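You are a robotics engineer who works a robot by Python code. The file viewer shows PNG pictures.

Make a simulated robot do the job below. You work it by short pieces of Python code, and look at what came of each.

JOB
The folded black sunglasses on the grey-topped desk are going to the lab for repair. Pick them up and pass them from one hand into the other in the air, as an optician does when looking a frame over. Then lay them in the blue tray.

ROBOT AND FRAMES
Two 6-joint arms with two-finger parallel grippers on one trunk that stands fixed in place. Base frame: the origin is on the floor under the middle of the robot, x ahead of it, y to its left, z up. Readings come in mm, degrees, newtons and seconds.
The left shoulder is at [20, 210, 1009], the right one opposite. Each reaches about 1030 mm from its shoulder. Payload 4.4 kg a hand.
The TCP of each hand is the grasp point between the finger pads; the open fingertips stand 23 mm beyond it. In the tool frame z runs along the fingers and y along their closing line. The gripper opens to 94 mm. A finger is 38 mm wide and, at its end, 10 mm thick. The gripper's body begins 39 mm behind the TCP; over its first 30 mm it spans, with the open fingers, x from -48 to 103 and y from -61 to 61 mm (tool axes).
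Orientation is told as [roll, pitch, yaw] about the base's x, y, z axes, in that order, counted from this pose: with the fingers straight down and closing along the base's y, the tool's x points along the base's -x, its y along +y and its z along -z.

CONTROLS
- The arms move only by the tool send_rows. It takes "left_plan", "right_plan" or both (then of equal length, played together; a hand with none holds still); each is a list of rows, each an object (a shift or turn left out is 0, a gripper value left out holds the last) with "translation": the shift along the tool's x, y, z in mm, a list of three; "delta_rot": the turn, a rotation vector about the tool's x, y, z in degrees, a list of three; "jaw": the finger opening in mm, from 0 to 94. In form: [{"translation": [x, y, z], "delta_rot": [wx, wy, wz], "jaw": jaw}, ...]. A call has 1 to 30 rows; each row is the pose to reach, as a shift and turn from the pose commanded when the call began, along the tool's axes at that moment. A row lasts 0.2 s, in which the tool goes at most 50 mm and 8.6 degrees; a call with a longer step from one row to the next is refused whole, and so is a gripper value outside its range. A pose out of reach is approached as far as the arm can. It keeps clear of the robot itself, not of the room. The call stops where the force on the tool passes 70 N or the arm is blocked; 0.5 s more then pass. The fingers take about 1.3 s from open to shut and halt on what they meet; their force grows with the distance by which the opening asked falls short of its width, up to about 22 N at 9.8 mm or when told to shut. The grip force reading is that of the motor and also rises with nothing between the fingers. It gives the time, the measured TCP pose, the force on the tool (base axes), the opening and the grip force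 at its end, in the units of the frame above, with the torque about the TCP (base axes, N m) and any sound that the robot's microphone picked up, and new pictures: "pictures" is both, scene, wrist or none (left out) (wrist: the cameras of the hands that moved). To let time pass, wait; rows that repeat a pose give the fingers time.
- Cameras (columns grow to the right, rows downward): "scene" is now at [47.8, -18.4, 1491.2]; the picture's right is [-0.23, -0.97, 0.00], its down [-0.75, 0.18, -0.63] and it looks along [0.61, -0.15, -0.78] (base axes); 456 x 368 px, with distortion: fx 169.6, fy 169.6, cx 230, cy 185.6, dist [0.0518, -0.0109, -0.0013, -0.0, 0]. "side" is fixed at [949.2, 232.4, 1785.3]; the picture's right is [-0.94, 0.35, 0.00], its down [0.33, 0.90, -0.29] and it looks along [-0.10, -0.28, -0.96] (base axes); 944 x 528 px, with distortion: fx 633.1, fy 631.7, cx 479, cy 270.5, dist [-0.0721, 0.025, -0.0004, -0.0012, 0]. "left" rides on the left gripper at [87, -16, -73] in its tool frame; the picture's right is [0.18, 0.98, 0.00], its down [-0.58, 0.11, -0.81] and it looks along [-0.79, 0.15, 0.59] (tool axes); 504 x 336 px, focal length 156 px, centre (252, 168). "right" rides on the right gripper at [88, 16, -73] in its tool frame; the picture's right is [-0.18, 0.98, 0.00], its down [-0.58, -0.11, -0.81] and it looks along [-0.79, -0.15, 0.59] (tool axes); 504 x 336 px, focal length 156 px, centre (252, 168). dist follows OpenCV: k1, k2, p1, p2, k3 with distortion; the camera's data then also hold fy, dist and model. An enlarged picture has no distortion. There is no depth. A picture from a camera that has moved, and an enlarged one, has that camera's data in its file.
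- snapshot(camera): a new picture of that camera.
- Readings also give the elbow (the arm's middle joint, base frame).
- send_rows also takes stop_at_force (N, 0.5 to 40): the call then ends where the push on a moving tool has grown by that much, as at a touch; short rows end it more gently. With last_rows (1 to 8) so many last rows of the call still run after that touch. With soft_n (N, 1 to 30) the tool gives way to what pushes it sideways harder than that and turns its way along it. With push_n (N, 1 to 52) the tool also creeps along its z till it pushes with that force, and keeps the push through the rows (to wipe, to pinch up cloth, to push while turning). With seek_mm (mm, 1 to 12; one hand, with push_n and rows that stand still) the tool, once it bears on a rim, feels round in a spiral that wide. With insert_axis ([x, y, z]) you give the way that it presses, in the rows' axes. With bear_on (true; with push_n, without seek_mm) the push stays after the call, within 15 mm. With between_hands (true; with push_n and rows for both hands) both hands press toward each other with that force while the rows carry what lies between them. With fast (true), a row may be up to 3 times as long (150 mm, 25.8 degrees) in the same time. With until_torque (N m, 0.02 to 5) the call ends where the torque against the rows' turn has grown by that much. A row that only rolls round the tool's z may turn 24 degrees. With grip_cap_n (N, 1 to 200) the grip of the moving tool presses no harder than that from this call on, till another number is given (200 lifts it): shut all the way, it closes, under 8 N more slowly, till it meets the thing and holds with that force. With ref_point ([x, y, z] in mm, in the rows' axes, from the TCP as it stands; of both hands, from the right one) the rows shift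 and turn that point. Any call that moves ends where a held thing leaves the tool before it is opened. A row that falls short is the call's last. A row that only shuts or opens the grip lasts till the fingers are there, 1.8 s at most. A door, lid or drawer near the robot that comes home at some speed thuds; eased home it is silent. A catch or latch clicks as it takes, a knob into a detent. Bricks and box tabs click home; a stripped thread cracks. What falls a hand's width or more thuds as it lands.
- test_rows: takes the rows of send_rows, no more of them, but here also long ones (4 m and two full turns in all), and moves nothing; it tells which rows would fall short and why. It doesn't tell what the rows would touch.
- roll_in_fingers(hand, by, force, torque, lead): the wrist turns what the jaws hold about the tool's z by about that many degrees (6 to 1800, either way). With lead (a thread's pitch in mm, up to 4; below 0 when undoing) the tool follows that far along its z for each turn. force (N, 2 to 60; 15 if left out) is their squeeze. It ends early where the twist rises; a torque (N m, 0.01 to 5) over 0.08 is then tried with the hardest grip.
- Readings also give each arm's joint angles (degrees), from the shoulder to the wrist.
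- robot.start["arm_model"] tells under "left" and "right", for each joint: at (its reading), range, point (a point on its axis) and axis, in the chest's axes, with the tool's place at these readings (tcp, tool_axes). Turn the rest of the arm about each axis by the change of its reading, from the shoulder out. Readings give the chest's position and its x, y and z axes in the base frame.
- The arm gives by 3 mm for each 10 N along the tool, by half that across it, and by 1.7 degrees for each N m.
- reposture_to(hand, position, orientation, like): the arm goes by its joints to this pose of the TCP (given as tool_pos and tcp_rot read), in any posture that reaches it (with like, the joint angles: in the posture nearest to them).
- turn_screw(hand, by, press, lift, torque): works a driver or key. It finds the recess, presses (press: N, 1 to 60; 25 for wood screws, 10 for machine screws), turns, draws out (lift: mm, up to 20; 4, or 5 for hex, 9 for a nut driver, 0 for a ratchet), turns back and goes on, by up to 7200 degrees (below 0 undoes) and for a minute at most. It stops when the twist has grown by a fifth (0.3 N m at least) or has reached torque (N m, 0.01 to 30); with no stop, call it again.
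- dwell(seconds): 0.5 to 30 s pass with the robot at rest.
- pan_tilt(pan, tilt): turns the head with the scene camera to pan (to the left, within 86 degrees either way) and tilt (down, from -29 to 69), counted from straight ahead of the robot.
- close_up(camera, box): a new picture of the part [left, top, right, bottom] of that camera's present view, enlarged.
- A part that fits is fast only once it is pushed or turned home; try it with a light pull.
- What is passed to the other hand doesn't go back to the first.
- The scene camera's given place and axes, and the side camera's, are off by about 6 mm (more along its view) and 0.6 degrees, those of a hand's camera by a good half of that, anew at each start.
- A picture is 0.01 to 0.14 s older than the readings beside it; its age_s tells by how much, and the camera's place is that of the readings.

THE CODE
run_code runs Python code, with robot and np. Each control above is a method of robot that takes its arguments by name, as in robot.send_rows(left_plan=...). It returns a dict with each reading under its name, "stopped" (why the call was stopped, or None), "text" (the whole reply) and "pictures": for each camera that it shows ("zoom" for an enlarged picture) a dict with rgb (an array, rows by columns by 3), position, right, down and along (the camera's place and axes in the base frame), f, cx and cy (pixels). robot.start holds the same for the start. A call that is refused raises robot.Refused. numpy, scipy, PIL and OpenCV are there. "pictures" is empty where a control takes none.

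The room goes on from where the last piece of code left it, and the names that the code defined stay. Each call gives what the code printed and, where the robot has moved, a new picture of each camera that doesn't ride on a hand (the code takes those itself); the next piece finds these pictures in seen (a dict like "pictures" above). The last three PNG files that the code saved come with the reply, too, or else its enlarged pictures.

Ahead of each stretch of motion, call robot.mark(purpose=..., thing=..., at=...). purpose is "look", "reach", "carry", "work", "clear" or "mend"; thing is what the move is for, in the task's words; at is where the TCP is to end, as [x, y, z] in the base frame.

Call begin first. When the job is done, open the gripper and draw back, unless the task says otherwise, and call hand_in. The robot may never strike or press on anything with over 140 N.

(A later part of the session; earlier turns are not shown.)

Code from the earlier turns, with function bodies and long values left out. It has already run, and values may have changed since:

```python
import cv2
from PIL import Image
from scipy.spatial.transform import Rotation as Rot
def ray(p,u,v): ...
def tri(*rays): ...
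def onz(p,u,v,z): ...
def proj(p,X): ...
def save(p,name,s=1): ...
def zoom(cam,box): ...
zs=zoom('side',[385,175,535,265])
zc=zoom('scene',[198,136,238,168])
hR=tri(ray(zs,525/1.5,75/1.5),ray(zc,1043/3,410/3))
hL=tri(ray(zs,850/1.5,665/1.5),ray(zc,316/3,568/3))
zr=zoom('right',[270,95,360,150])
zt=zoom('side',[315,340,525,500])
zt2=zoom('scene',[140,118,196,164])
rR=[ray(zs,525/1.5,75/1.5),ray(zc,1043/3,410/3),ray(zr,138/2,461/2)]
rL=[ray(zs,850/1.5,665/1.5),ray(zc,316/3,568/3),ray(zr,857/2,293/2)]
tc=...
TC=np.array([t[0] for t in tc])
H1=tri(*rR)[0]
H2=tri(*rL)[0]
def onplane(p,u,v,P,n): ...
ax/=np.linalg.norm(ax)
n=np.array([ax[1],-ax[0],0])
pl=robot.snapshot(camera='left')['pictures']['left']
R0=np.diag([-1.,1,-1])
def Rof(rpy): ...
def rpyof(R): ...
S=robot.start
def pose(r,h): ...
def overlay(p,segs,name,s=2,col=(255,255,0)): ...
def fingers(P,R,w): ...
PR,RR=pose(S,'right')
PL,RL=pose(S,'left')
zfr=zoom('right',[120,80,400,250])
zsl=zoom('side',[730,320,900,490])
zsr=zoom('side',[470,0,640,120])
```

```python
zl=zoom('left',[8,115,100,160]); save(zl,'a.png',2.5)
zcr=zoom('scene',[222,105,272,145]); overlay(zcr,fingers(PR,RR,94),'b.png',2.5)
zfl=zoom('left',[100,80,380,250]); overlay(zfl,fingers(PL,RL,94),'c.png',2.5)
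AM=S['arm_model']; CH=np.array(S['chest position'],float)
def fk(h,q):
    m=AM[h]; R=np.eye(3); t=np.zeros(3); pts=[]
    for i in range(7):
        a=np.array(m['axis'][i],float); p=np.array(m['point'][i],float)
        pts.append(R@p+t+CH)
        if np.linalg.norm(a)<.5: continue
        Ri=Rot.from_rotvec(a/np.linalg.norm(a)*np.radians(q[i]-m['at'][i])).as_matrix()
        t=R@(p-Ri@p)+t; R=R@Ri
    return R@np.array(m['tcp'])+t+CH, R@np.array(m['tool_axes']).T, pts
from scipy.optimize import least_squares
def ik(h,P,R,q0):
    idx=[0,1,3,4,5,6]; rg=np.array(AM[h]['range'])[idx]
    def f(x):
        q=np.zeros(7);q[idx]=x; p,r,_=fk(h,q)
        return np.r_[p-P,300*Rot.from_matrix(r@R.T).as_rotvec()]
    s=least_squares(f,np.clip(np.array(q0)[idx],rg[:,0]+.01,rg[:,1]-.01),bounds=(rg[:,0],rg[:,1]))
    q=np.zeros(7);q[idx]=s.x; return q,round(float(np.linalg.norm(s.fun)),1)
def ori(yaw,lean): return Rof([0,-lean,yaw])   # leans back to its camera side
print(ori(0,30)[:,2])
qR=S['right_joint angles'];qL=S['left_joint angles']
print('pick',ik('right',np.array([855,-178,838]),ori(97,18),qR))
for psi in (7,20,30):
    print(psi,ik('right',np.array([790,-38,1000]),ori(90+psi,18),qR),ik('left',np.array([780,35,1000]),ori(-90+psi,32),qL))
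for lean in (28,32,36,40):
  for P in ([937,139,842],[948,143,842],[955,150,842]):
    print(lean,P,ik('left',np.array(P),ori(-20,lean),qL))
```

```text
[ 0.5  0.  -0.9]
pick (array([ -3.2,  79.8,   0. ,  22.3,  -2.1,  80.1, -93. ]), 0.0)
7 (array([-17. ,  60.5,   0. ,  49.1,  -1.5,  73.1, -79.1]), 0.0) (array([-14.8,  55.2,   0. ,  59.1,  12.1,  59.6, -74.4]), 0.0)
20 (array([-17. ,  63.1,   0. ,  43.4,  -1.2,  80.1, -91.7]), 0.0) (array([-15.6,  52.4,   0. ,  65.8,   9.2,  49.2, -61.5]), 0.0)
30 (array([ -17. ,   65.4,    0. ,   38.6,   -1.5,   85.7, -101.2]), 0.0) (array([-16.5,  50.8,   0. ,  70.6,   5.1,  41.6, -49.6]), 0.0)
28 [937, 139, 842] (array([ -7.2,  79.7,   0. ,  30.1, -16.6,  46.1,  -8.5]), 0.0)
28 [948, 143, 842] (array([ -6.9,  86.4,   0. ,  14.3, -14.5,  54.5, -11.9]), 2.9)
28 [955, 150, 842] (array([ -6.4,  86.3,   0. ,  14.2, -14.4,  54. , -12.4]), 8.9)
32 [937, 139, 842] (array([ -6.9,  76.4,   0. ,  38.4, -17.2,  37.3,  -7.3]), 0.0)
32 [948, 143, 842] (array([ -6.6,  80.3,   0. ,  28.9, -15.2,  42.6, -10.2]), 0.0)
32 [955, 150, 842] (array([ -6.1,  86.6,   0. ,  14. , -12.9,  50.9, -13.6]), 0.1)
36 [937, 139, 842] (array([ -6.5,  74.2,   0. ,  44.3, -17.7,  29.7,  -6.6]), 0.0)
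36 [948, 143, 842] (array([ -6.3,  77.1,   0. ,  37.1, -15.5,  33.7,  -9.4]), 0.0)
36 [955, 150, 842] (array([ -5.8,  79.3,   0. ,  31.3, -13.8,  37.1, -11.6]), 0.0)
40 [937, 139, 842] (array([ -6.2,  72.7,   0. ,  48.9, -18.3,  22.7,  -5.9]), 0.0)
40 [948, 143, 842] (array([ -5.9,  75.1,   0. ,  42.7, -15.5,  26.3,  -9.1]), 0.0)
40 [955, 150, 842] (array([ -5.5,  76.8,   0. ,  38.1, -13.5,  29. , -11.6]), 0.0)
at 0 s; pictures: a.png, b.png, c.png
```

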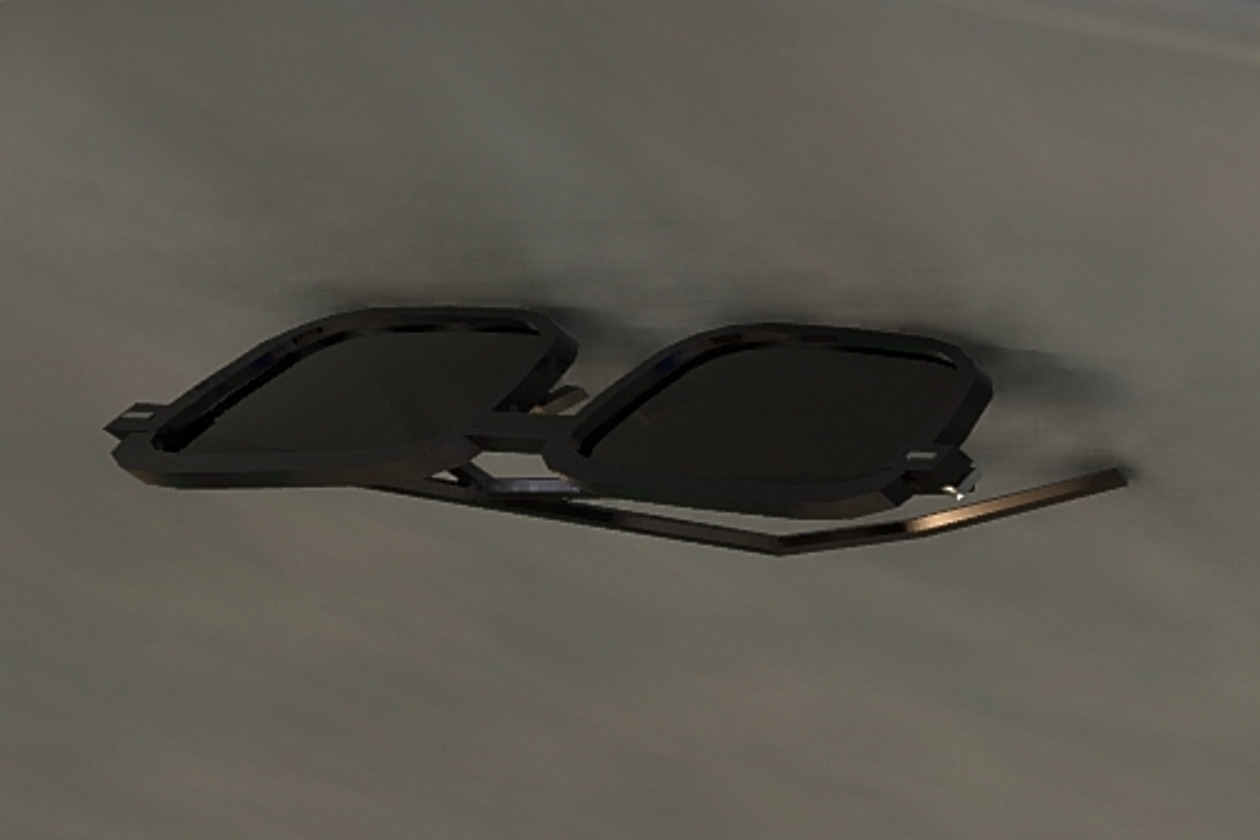

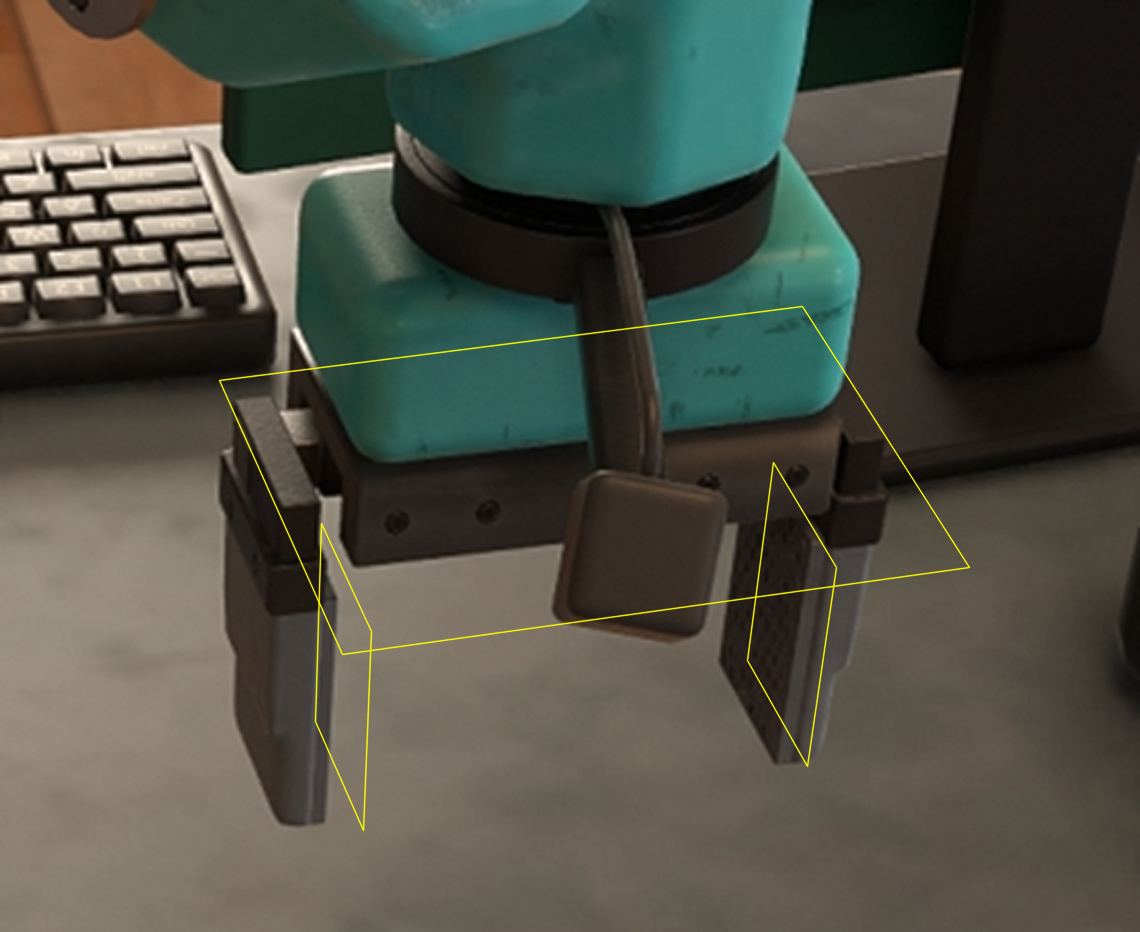

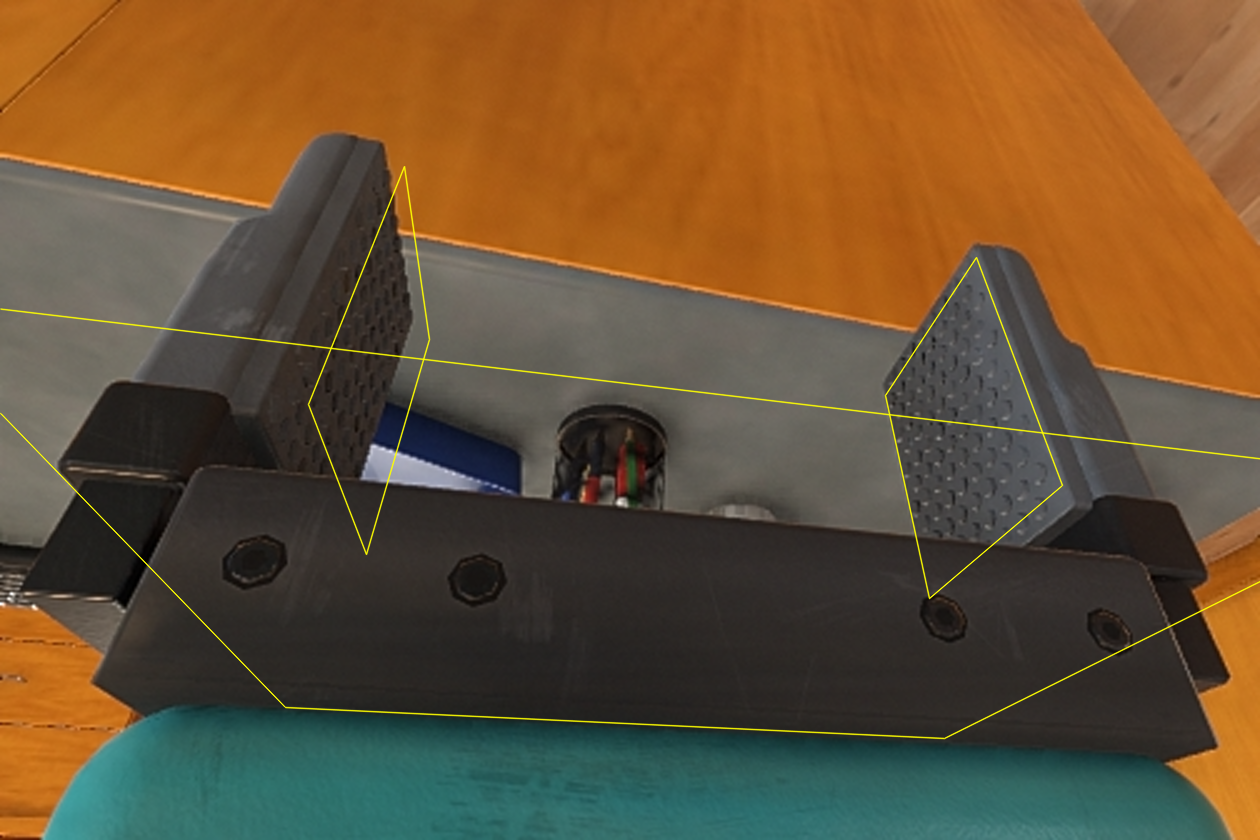

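```python
cams=['scene','side','right','left']
def corr(p,e):
    A=np.array([p['right'],p['down'],p['along']],float).T
    U,_,Vt=np.linalg.svd(A);A=U@Vt
    B=A@Rot.from_rotvec(np.radians(e[3:])).as_matrix()
    q=dict(p);q['position']=np.array(p['position'])+A@e[:3];q['right'],q['down'],q['along']=B.T
    return q
# tool features: g=(X,a,b,Z,W,Z0,Z1,px,py,pz)
pad=lambda sx,sy:(lambda g:np.array([sx*g[7],sy*g[8],g[9]]))
scr=lambda sx,k:(lambda g:np.array([sx*g[0],np.sign(k)*g[abs(k)],g[3]]))
cor=lambda sx,sy,k:(lambda g:np.array([sx*g[0],sy*g[4],g[5+k]]))
TO=[]
def addT(c,p,s,P,R,l):
    for f,u,v in l: TO.append((c,p,P,R,f,np.array([u,v])/s))
addT('right',zfr,2.5,PR,RR,[(pad(1,1),884,167),(pad(1,-1),298,260),(pad(-1,-1),391,398),(pad(-1,1),859,335),(scr(1,-2),165,657),(scr(1,-1),330,646),(scr(1,1),789,613),(scr(1,2),1005,598),(cor(1,1,0),1062,503),(cor(1,-1,0),135,582),(cor(1,1,1),1158,720),(cor(1,-1,1),58,775)])
addT('left',zfl,2.5,PL,RL,[(pad(1,-1),383,143),(pad(-1,-1),412,318),(pad(1,1),975,245),(pad(-1,1),884,385),(scr(1,-2),254,561),(scr(1,-1),477,579),(scr(1,1),944,618),(scr(1,2),1109,629),(cor(1,-1,0),198,465),(cor(1,1,0),1143,561),(cor(1,-1,1),92,682),(cor(1,1,1),1217,747)])
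addT('scene',zcr,2.5,PR,RR,[(scr(1,2),397,521),(scr(1,1),488,511),(scr(1,-1),709,484),(scr(1,-2),796,473),(cor(1,1,0),357,566),(pad(1,1),326,821),(pad(1,-1),776,762),(pad(-1,-1),720,662)])
addT('side',zsr,1.5,PR,RR,[(scr(-1,2),523,441),(scr(-1,1),490,372),(cor(-1,1,0),540,495),(cor(1,1,0),770,420)])
addT('side',zsl,1.5,PL,RL,[(scr(-1,-2),560,280),(scr(-1,-1),596,348),(scr(-1,1),684,517),(scr(-1,2),719,587)])
WO={}
def addW(n,*l):
    for c,p,s,u,v in l: WO.setdefault(n,[]).append((c,p,np.array([u,v])/s))
addW('hR',('side',zs,1.5,525,75),('scene',zc,3,1043,410),('right',zr,2,138,461))
addW('hL',('side',zs,1.5,850,665),('scene',zc,3,316,568),('right',zr,2,857,293),('left',zl,2.5,958,494))
addW('rvR',('scene',zc,3,1045,446),('right',zr,2,141,426),('left',zl,2.5,138,415))
addW('rvL',('scene',zc,3,338,604),('right',zr,2,847,258),('left',zl,2.5,921,456))
addW('bendA',('scene',zc,3,550,444),('left',zl,2.5,779,553),('side',zs,1.5,628,478))
addW('tipA',('side',zs,1.5,703,745),('left',zl,2.5,1122,476))
for i,(a,b,c,d) in enumerate([(372,88,955,240),(1083,147,682,672),(1043,700,153,588),(294,635,497,179)]): addW('t%d'%i,('side',zt,1.5,a,b),('scene',zt2,2.5,c,d))
g0=np.array([26,17,31,-50,42,-41,-58,19,47,23.]);gs=np.array([10,10,10,10,10,5,10,.7,.5,.7])
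def ba():
    names=list(WO)
    X0=[tri(*[ray(p,*uv) for c,p,uv in WO[n]])[0] for n in names]
    def rr(q,X,uv):
        o,d=ray(q,*uv); v=X-o; e=v-d*(v@d); return e/(0.3+0.0006*np.linalg.norm(v))
    def f(x):
        E={c:x[6*i:6*i+6] for i,c in enumerate(cams)}; g=x[24:34]; r=[(g-g0)/gs]
        for c in cams: r.append(E[c]/(np.array([4,4,7,.4,.4,.4])*(1 if c in('scene','side') else .6)))
        for c,p,P,R,ft,uv in TO: r.append(rr(corr(p,E[c]),P+R@ft(g),uv))
        for j,n in enumerate(names):
            for c,p,uv in WO[n]: r.append(rr(corr(p,E[c]),x[34+3*j:37+3*j],uv)*(0.4 if n[0] in 'tb' else 1))
        return np.concatenate(r)
    s=least_squares(f,np.r_[np.zeros(24),g0,np.concatenate(X0)],loss='soft_l1')
    E={c:s.x[6*i:6*i+6] for i,c in enumerate(cams)}; W={n:s.x[34+3*j:37+3*j] for j,n in enumerate(names)}
    print('rms',np.sqrt(np.mean(s.fun**2)),'max',abs(s.fun).max(),'g',s.x[24:34]); 
    for k,v in {**E,**W}.items(): print(k,v)
    return E,W
E,W=ba()
```

```text
rms 0.3835808158850697 max 1.9077175504247332 g [ 26.1  21.7  39.4 -47.9  46.7 -39.4 -58.2  18.5  47.8  23. ]
scene [-0.   2.9 -0.5  0.   0.6 -0.6]
side [-1.5 -0.7 -2.8  0.1 -0.1  0.3]
right [-1.4 -0.8  1.  -0.1  0.1  0.1]
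left [ 1.7  2.8  2.2  0.1  0.1 -0.5]
hR [ 857.8 -210.7  832.1]
hL [841.5 -77.6 832.5]
rvR [ 850.2 -209.5  830.4]
rvL [834.6 -80.3 830.3]
bendA [ 867.7 -124.2  831.3]
tipA [869.1 -83.4 801.2]
t0 [1080.7   17.7  841.8]
t1 [879.5 111.8 840.5]
t2 [949.1 260.1 841.8]
t3 [1151.2  164.5  839.5]
at 0 s; pictures: none, as the robot has not moved
```

```python
from scipy.special import comb
cur=S
def ease(t): return t*t*(3-2*t)
def bez(C,u):
    n=len(C)-1; return sum(comb(n,i)*u**i*(1-u)**(n-i)*np.asarray(C[i],float) for i in range(n+1))
def path(h,ctrl,R1,n,jaw=None,rot=(0,1),jw=(0,1)):
    P0,Ra=pose(cur,h); R1=Ra if R1 is None else R1
    rv=Rot.from_matrix(Ra.T@R1).as_rotvec(); rows=[]; j0=cur[h+'_opening']
    for k in range(1,n+1):
        t=k/n; P=bez([P0]+list(ctrl),ease(t)); a=ease(np.clip((t-rot[0])/(rot[1]-rot[0]),0,1))
        row={'translation':[float(v) for v in Ra.T@(P-P0)],'delta_rot':[float(v) for v in np.degrees(rv*a)]}
        if jaw is not None and t>=jw[0]: row['jaw']=float(jaw)
        rows.append(row)
    return rows
def steps(rows):
    T=np.array([[0,0,0]]+[r['translation'] for r in rows]);D=np.array([[0,0,0]]+[r['delta_rot'] for r in rows])
    return np.linalg.norm(np.diff(T,axis=0),axis=1).max(),np.linalg.norm(np.diff(D,axis=0),axis=1).max()
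def go(**k):
    global cur
    r=robot.send_rows(**k); cur={**cur,**r}; print(r['text']); return r
C=(W['hR']+W['hL'])/2; ax=W['hL']-W['hR']; ax[2]=0; ax/=np.linalg.norm(ax); n=np.array([ax[1],-ax[0],0])
G=C-38*ax+0.5*n; G[2]=833; RG=ori(99,18)
pre=G-RG[:,2]*60
rows=path('right',[[800,-235,1020],pre-RG[:,2]*60,pre],RG,19,jaw=52,jw=(0.2,1))
print(G,pre,steps(rows)); t=robot.test_rows(right_plan=rows+path('right',[G],RG,1)); print(t['text'])
```

```text
[ 854.8 -181.8  833. ] [ 857.7 -200.1  890.1] (np.float64(19.956737813404033), np.float64(7.903191016384401))
right hand would fall short: row 18, 19 (row 18: the arm is stretched; short by 5.0 mm and 2.0 degrees; another posture of the arm reaches the last pose)
at 0 s; pictures: scene, side
```

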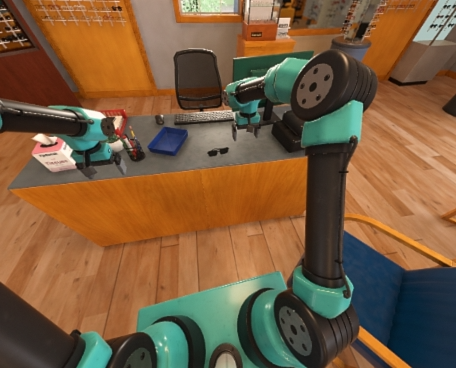

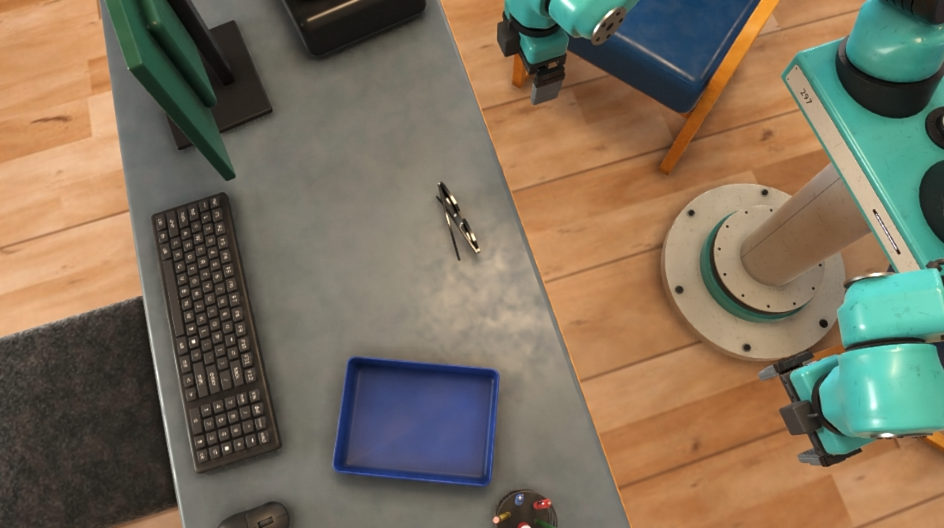

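```python
RG=Rot.from_rotvec(-ax*np.radians(5)).as_matrix()@ori(98,18)
print(RG[:,2].round(2).tolist(),rpyof(RG))
pre=G-RG[:,2]*58
rows=path('right',[[790,-235,1020],pre-RG[:,2]*55,pre],RG,19,jaw=52,jw=(0.2,1))
print(G,pre,steps(rows),ik('right',pre,RG,qR),ik('right',G,RG,qR)); t=robot.test_rows(right_plan=rows+path('right',[G],RG,1)); print(t['text'])
print('lowest',min((G+RG@np.array([x,y,23]))[2] for x in(-19,19) for y in(-36,36)))
```

```text
[0.04, 0.32, -0.95] [ -5.3 -17.8  99.6]
[ 854.8 -181.8  833. ] [ 852.5 -200.1  888. ] (np.float64(19.647364171172644), np.float64(7.893261055861658)) (array([ -2.9,  70.4,   0. ,  35.1,  -1.8,  72.4, -95.7]), 0.0) (array([ -2.8,  74.4,   0. ,  35. ,  -1.9,  68.4, -95.7]), 0.0)
every row is in reach
lowest 802.239615866694
at 0 s; pictures: scene, side
```

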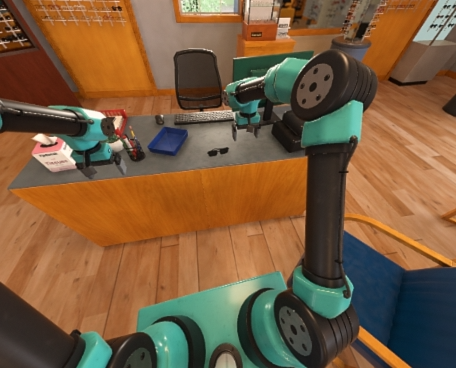

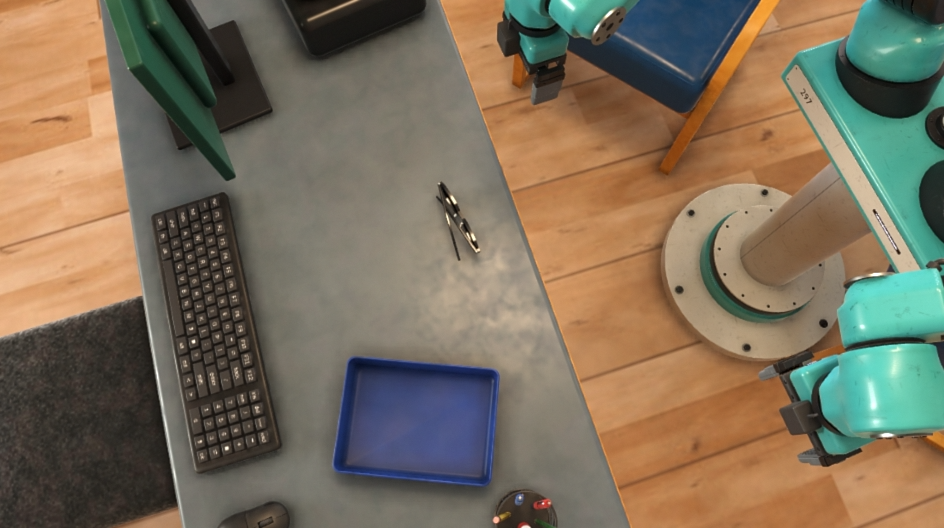

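```python
G[2]=835
robot.mark(purpose='reach',thing='folded black sunglasses',at=G.round(1).tolist())
r=go(right_plan=rows,pictures='wrist')
PR,RR=pose(cur,'right')
p1=zoom('right',[150,60,330,200]); 
overlay(corr(p1,E['right']),fingers(PR,RR,cur['right_opening'])[:2]+[[W[k]] for k in ('hR','hL','rvR','rvL','bendA','tipA')],'a.png',2.5)
p2=zoom('scene',[192,110,262,170]); overlay(corr(p2,E['scene']),fingers(PR,RR,cur['right_opening'])[:2]+fingers(G,RG,22)[:2],'b.png',2.5)
```

```text
time_s: 4.2
left_tool_pos: [573.5, 310.9, 1035.5]
left_tcp_rot: [-0.2, -0.1, -0.1]
left_force: [1.3, 0.4, 0.2]
left_torque: [-0.02, 0.03, -0.01]
left_opening: 93.9
left_finger_force: 0.0
left_joint angles: [-4.0, 23.2, 0.0, 107.2, -25.0, 53.6, 19.7]
left_elbow: [242.7, 337.0, 1404.0]
right_tool_pos: [853.6, -198.5, 888.7]
right_tcp_rot: [-5.2, -18.1, 99.5]
right_force: [-0.2, 0.5, 0.8]
right_torque: [0.02, -0.02, 0.01]
right_opening: 52.2
right_finger_force: 0.1
right_joint angles: [-3.0, 70.6, 0.0, 34.7, -1.6, 72.5, -95.6]
right_elbow: [473.9, -226.1, 1125.3]
right joints allow a turn about the tool's z of: [260.0, -70.0]
chest position: [0.3, 1.3, 1008.0]
chest axes: [[1.0, 0.0, 0.0], [0.0, 1.0, 0.0], [0.0, 0.0, 1.0]]
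head pan, tilt: [-13.3, 50.8]
at 4 s; pictures: scene, side, a.png, b.png
```

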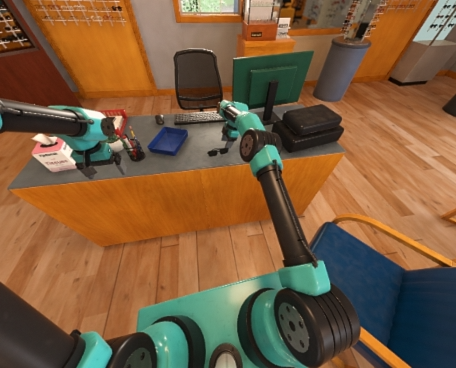

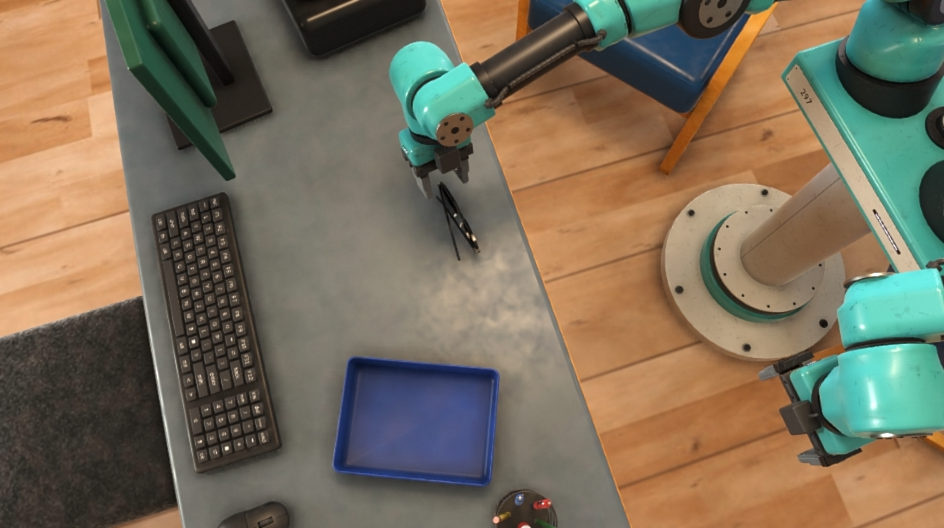

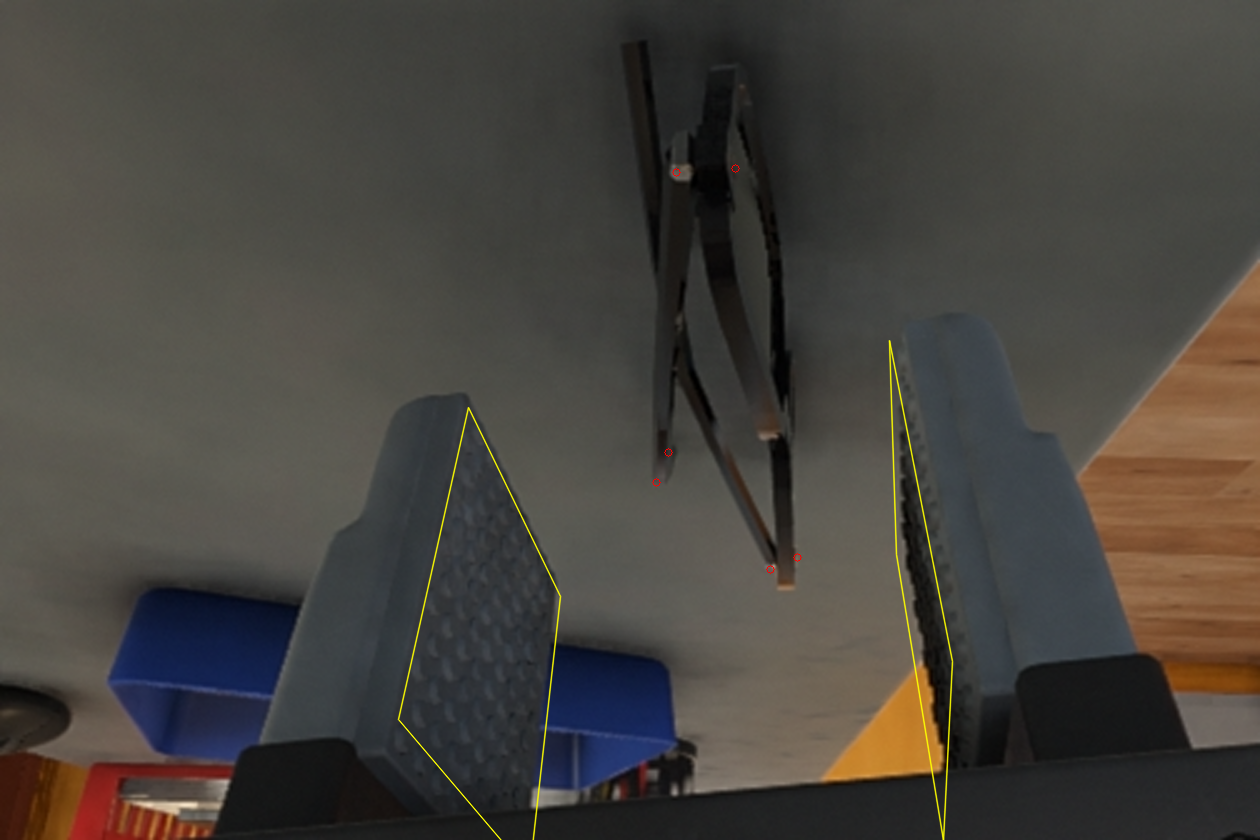

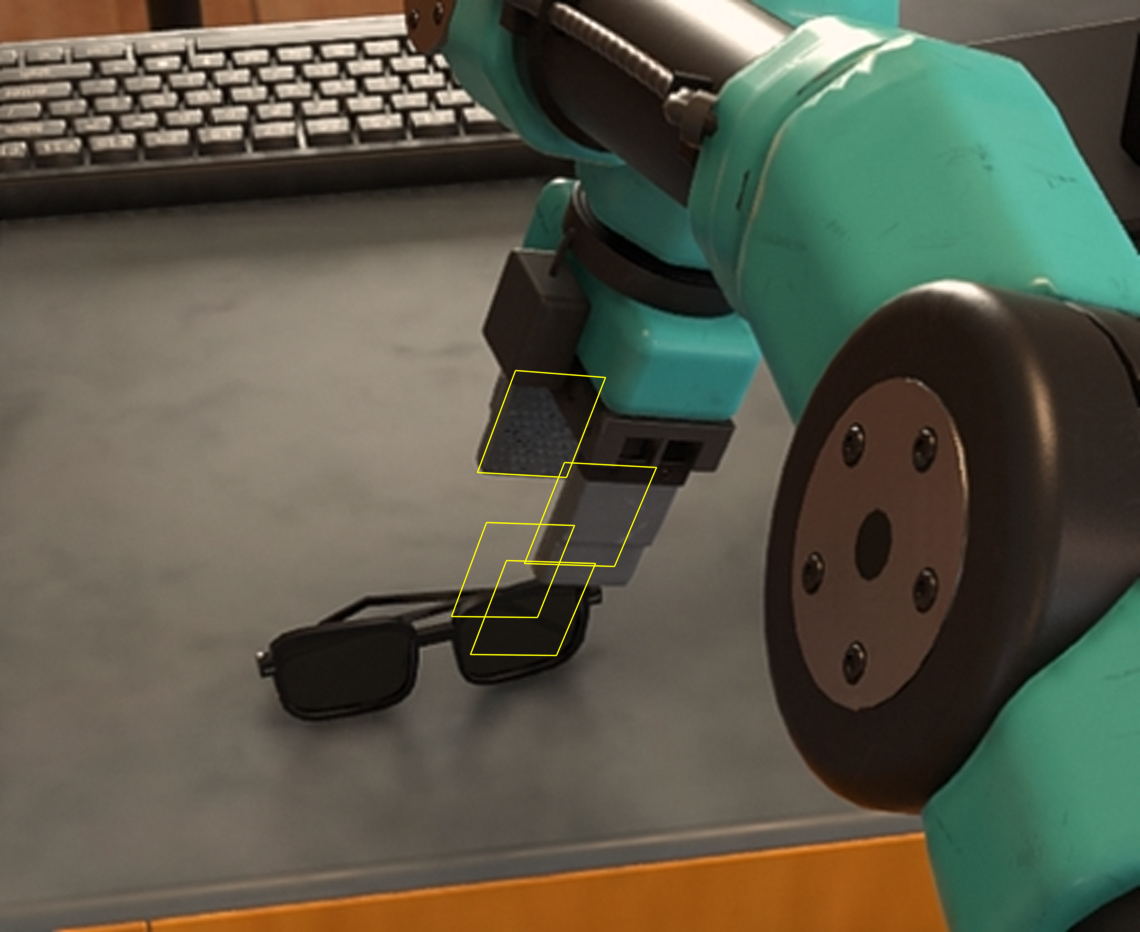

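```python
G=G-0.5*n
r=go(right_plan=path('right',[G],RG,6))
if r['stopped'] is None and abs(r['right_force'][2])<4:
    r=go(right_plan=[{'jaw':0}],grip_cap_n=10)
PR,RR=pose(cur,'right')
p1=zoom('right',[150,60,360,220]); save(p1,'a.png',2.5)
p2=zoom('side',[385,160,535,275]); save(p2,'b.png',1.5)
p3=zoom('scene',[195,128,245,168]); save(p3,'c.png',2.5)
```

```text
time_s: 5.9
left_tool_pos: [573.5, 310.9, 1035.5]
left_tcp_rot: [-0.2, -0.1, -0.1]
left_force: [0.1, -0.4, -0.6]
left_torque: [0.0, 0.0, -0.03]
left_opening: 93.9
left_finger_force: 0.0
left_joint angles: [-4.0, 23.2, 0.0, 107.2, -25.0, 53.6, 19.7]
left_elbow: [242.7, 337.0, 1404.0]
right_tool_pos: [852.1, -184.0, 834.0]
right_tcp_rot: [-5.4, -17.5, 99.5]
right_force: [-0.5, 0.1, -0.4]
right_torque: [0.02, 0.01, -0.02]
right_opening: 52.2
right_finger_force: 0.0
right_joint angles: [-2.9, 73.5, 0.0, 37.1, -2.3, 67.0, -95.4]
right_elbow: [478.2, -223.1, 1106.4]
right joints allow a turn about the tool's z of: [260.0, -70.0]
chest position: [0.3, 1.3, 1008.0]
chest axes: [[1.0, 0.0, -0.0001], [0.0, 1.0, 0.0], [0.0001, 0.0, 1.0]]
head pan, tilt: [-13.3, 50.8]
time_s: 7.9
left_tool_pos: [573.5, 310.9, 1035.5]
left_tcp_rot: [-0.2, -0.1, -0.1]
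left_force: [-0.1, -0.1, -0.2]
left_mean force: [0.02, -0.17, -0.2]
left_torque: [0.04, 0.01, 0.01]
left_opening: 93.9
left_finger_force: 0.0
left_joint angles: [-4.0, 23.2, 0.0, 107.2, -25.0, 53.6, 19.7]
left_elbow: [242.7, 337.0, 1404.0]
right_tool_pos: [852.0, -183.9, 833.8]
right_tcp_rot: [-5.5, -17.4, 100.1]
right_force: [-0.5, -0.5, 0.5]
right_mean force: [-0.1, -0.05, 0.12]
right_torque: [0.0, 0.0, 0.0]
right_opening: 21.9
right_finger_force: 8.4
right_joint angles: [-2.9, 73.6, 0.0, 36.9, -2.3, 67.3, -95.8]
right_elbow: [478.5, -215.9, 1104.9]
right joints allow a turn about the tool's z of: [260.0, -70.0]
chest position: [0.3, 1.3, 1008.0]
chest axes: [[1.0, 0.0, 0.0], [0.0, 1.0, 0.0], [0.0, 0.0, 1.0]]
head pan, tilt: [-13.3, 50.8]
at 8 s; pictures: scene, side, a.png, b.png, c.png
```

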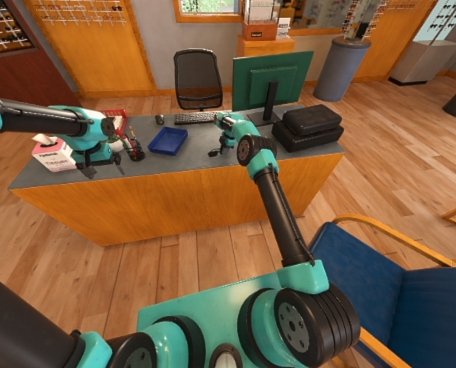

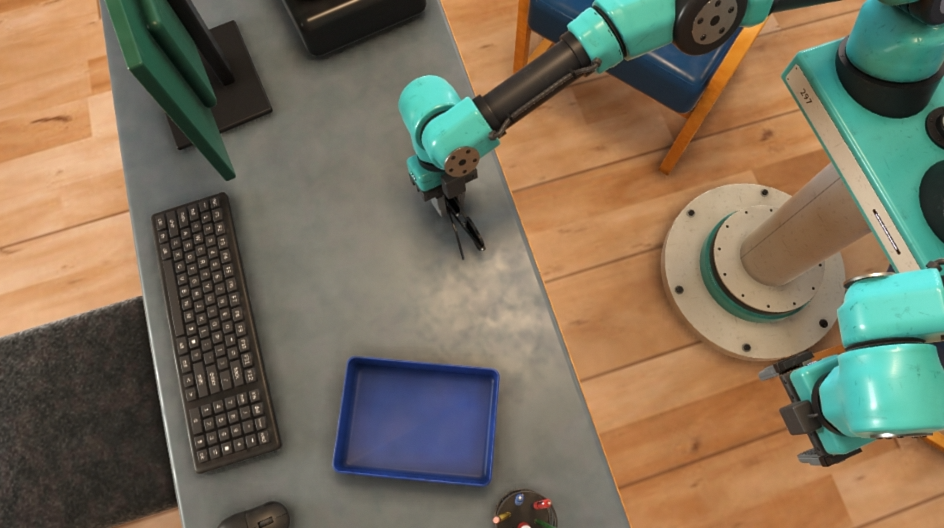

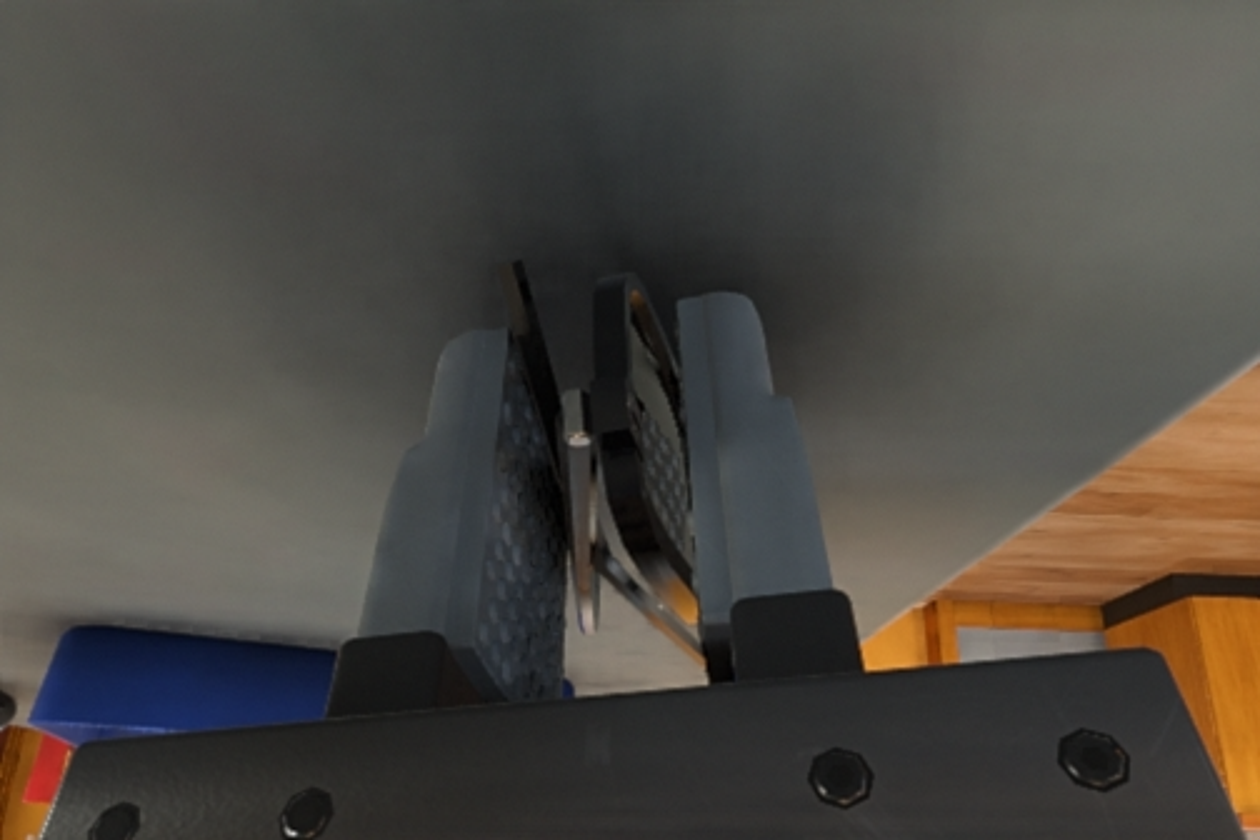

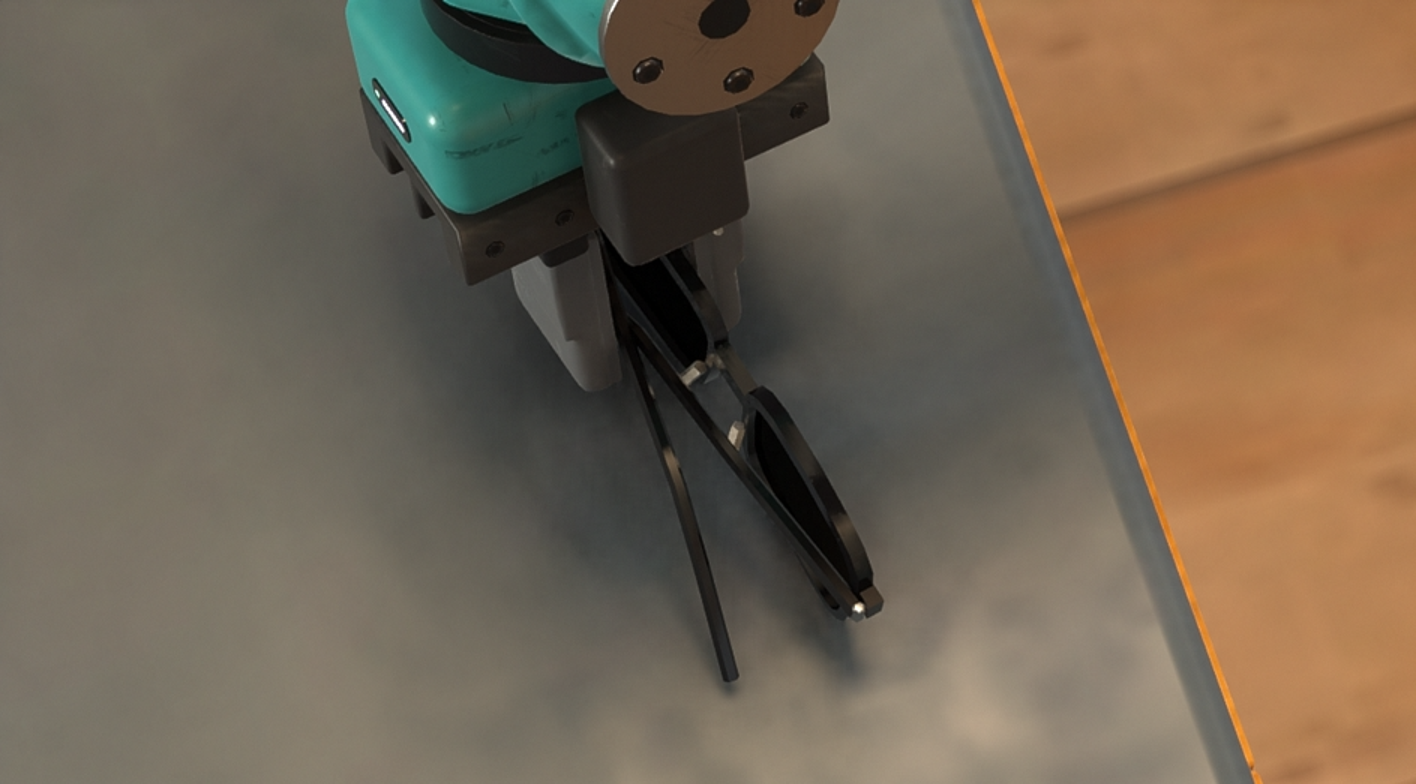

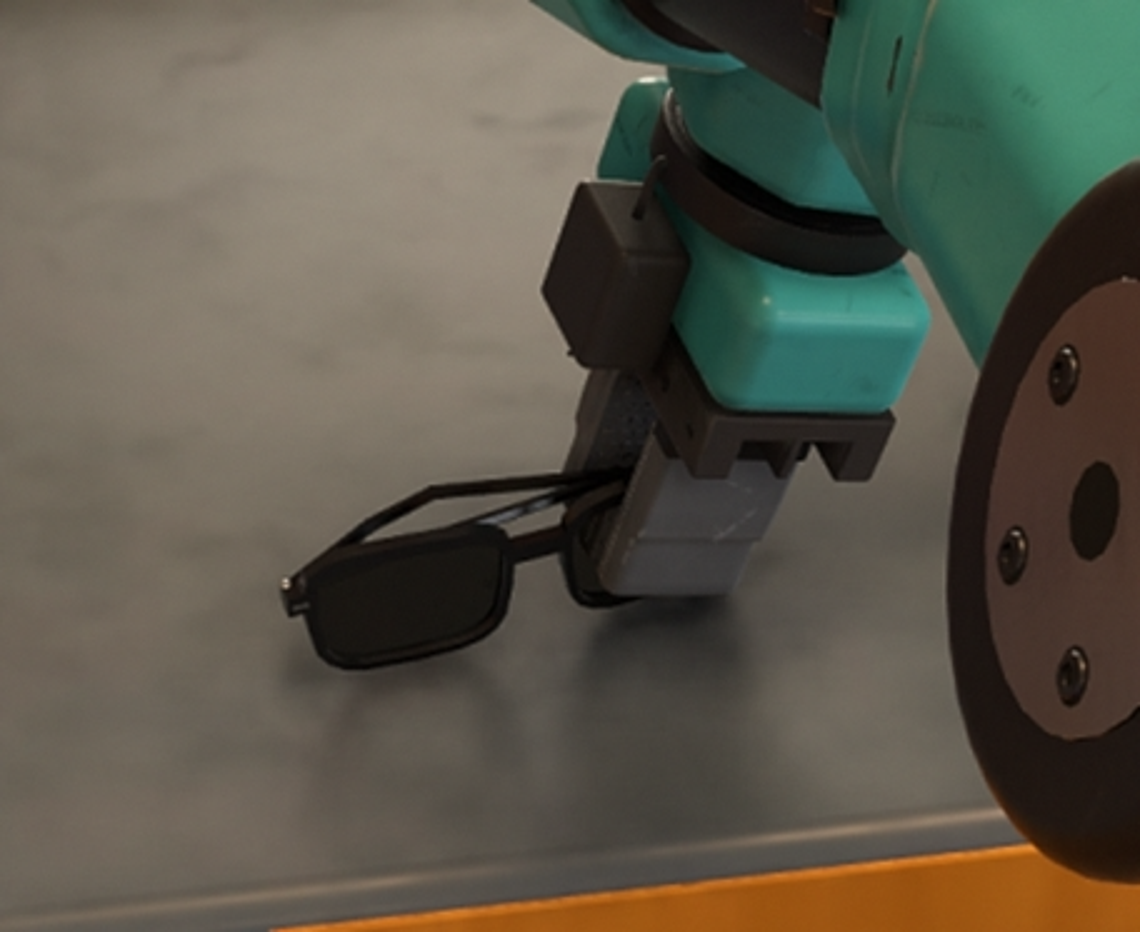

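```python
# glasses frame: x=depth (towards temples), y=long axis, z=up, origin on the desk under the hinge line's middle
O0=np.array([C[0],C[1],800.]); A0=np.array([n,ax,[0,0,1]]).T
M={k:A0.T@(W[k]-O0) for k in('hR','hL','rvR','rvL','bendA','tipA')}
M['tipB']=A0.T@(onz(corr(zs,E['side']),505/1.5,187/1.5,802)-O0)
print(M)
def fitpose(obs,O,A):
    def f(x):
        A1=A@Rot.from_rotvec(np.radians(x[3:])).as_matrix(); r=[x*0.01]
        for k,c,p,s,u,v in obs:
            o,d=ray(corr(p,E[c]),u/s,v/s); w=O+x[:3]+A1@M[k]-o; r.append(w-d*(w@d))
        return np.concatenate(r)
    s=least_squares(f,np.zeros(6),loss='soft_l1'); A1=A@Rot.from_rotvec(np.radians(s.x[3:])).as_matrix()
    print('res',np.linalg.norm(s.fun[6:].reshape(-1,3),axis=1),'O',O+s.x[:3],'rpy',Rot.from_matrix(A1).as_euler('xyz',degrees=True))
    return O+s.x[:3],A1
O1,A1=fitpose([('hR','right',p1,2.5,579,439),('tipB','right',p1,2.5,508,264),('hL','side',p2,1.5,858,609),('tipA','side',p2,1.5,731,678),('hL','scene',p3,2.5,286,583),('bendA','scene',p3,2.5,430,487),('rvL','scene',p3,2.5,301,607)],O0,A0)
Oh=RR.T@(O1-PR); Ah=RR.T@A1
Rz=lambda a:Rot.from_euler('z',a,degrees=True).as_matrix()
OH=np.array([780,-10,970.]);AH=Rz(20)
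RH=AH@Ah.T; PH=OH-RH@Oh
RLg=AH@ori(-92,32); PLg=OH+AH@np.array([7,34,33]); preL=PLg-RLg[:,2]*70
rr_=path('right',[PR+[-8,0,80],[800,-130,1000],PH],RH,18,rot=(0.15,1))
rl_=path('left',[[660,230,1085],preL-RLg[:,2]*30,preL],RLg,18,jaw=64,jw=(0.3,1))
print(PH,rpyof(RH),preL,rpyof(RLg),steps(rr_),steps(rl_)); print(robot.test_rows(left_plan=rl_+path('left',[PLg],RLg,1),right_plan=rr_+rr_[-1:])['text'])
```

```text
{'hR': array([ -0. , -67. ,  32.1]), 'hL': array([ 0. , 67. , 32.5]), 'rvR': array([ -7.4, -65. ,  30.4]), 'rvL': array([-7.1, 65.1, 30.3]), 'bendA': array([20.4, 17.5, 31.3]), 'tipA': array([26.7, 57.9,  1.2]), 'tipB': array([  9.5, -61.1,   2. ])}
res [0.1 0.3 0.1 0.3 0.8 1.6 0.4] O [ 847.  -142.8  801.3] rpy [-0.2 -5.9 10.2]
[ 795.2  -48.6 1002.4] [  0.7 -17.5 108. ] [ 763.5   59.6 1062.4] [  0. -32. -72.] (np.float64(20.84338426516837), np.float64(1.119956902472214)) (np.float64(32.655380819328876), np.float64(6.450544315208331))
every row is in reach
at 8 s; pictures: scene, side
```

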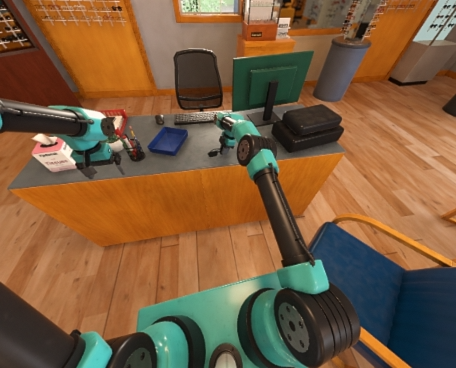

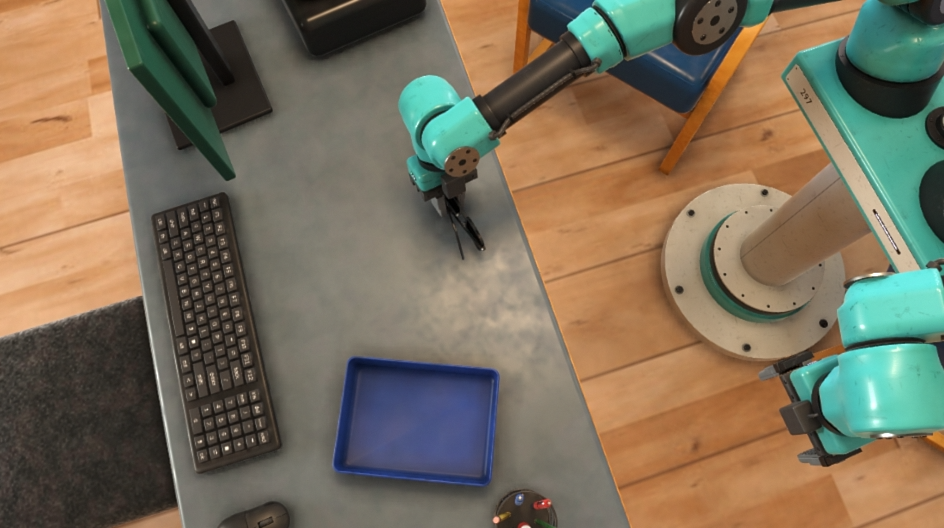

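```python
wr=np.array(AM['right']['point'][5])+CH; a6=np.array(AM['right']['axis'][5])
X,res=tri(ray(corr(zsr,E['side']),1057/1.5,177/1.5),(wr,a6/np.linalg.norm(a6))); ext=(X-wr)@a6; print('plate offset',ext,res)
sd=corr(S['pictures']['side'],E['side']); sc=corr(S['pictures']['scene'],E['scene'])
print('edge',onz(sd,520,215,800),onz(sd,600,440,800)); print('cup',onz(sc,137,157,800), 'pens',tri(ray(sd,543,504),ray(sc,123,138)))
OH=np.array([792,-15,955.]);AH=Rz(17)
RH=AH@Ah.T; PH=OH-RH@Oh
RLg=AH@ori(-92,33); PLg=OH+AH@np.array([7,34,33]); preL=PLg-RLg[:,2]*70
def wristpts(h,P,R,q0):
    q,e=ik(h,P,R,q0); _,_,pts=fk(h,q); w=pts[5]; f=w-pts[4]; a=np.cross(f,R[:,2]); a/=np.linalg.norm(a); a*=np.sign(a[1])*(1 if h=='right' else -1)
    print(h,q,e,w,w+a*ext); return w+a*ext
a_=wristpts('right',PH,RH,qR); b_=wristpts('left',PLg,RLg,qL); print(b_-a_)
```

```text
plate offset 108.30888457070294 [0.6, 0.6]
edge [ 746.4 -122.8  800. ] [768.3 262.4 800. ]
cup [922.1 328.7 800. ] pens (array([890.1, 317. , 954.7]), [13.6, 13.6])
right [-15.4  65.4   0.   39.6  -1.8  80.9 -88.4] 0.0 [ 821.  -105.1 1156.3] [ 820.8   -1.4 1187.5]
left [-15.6  55.8   0.   60.9  11.7  52.7 -67.1] 0.0 [ 763.7  112.7 1136.4] [ 780.7   23.4 1195.3]
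[-40.   24.7   7.9]
at 8 s; pictures: none, as the robot has not moved
```

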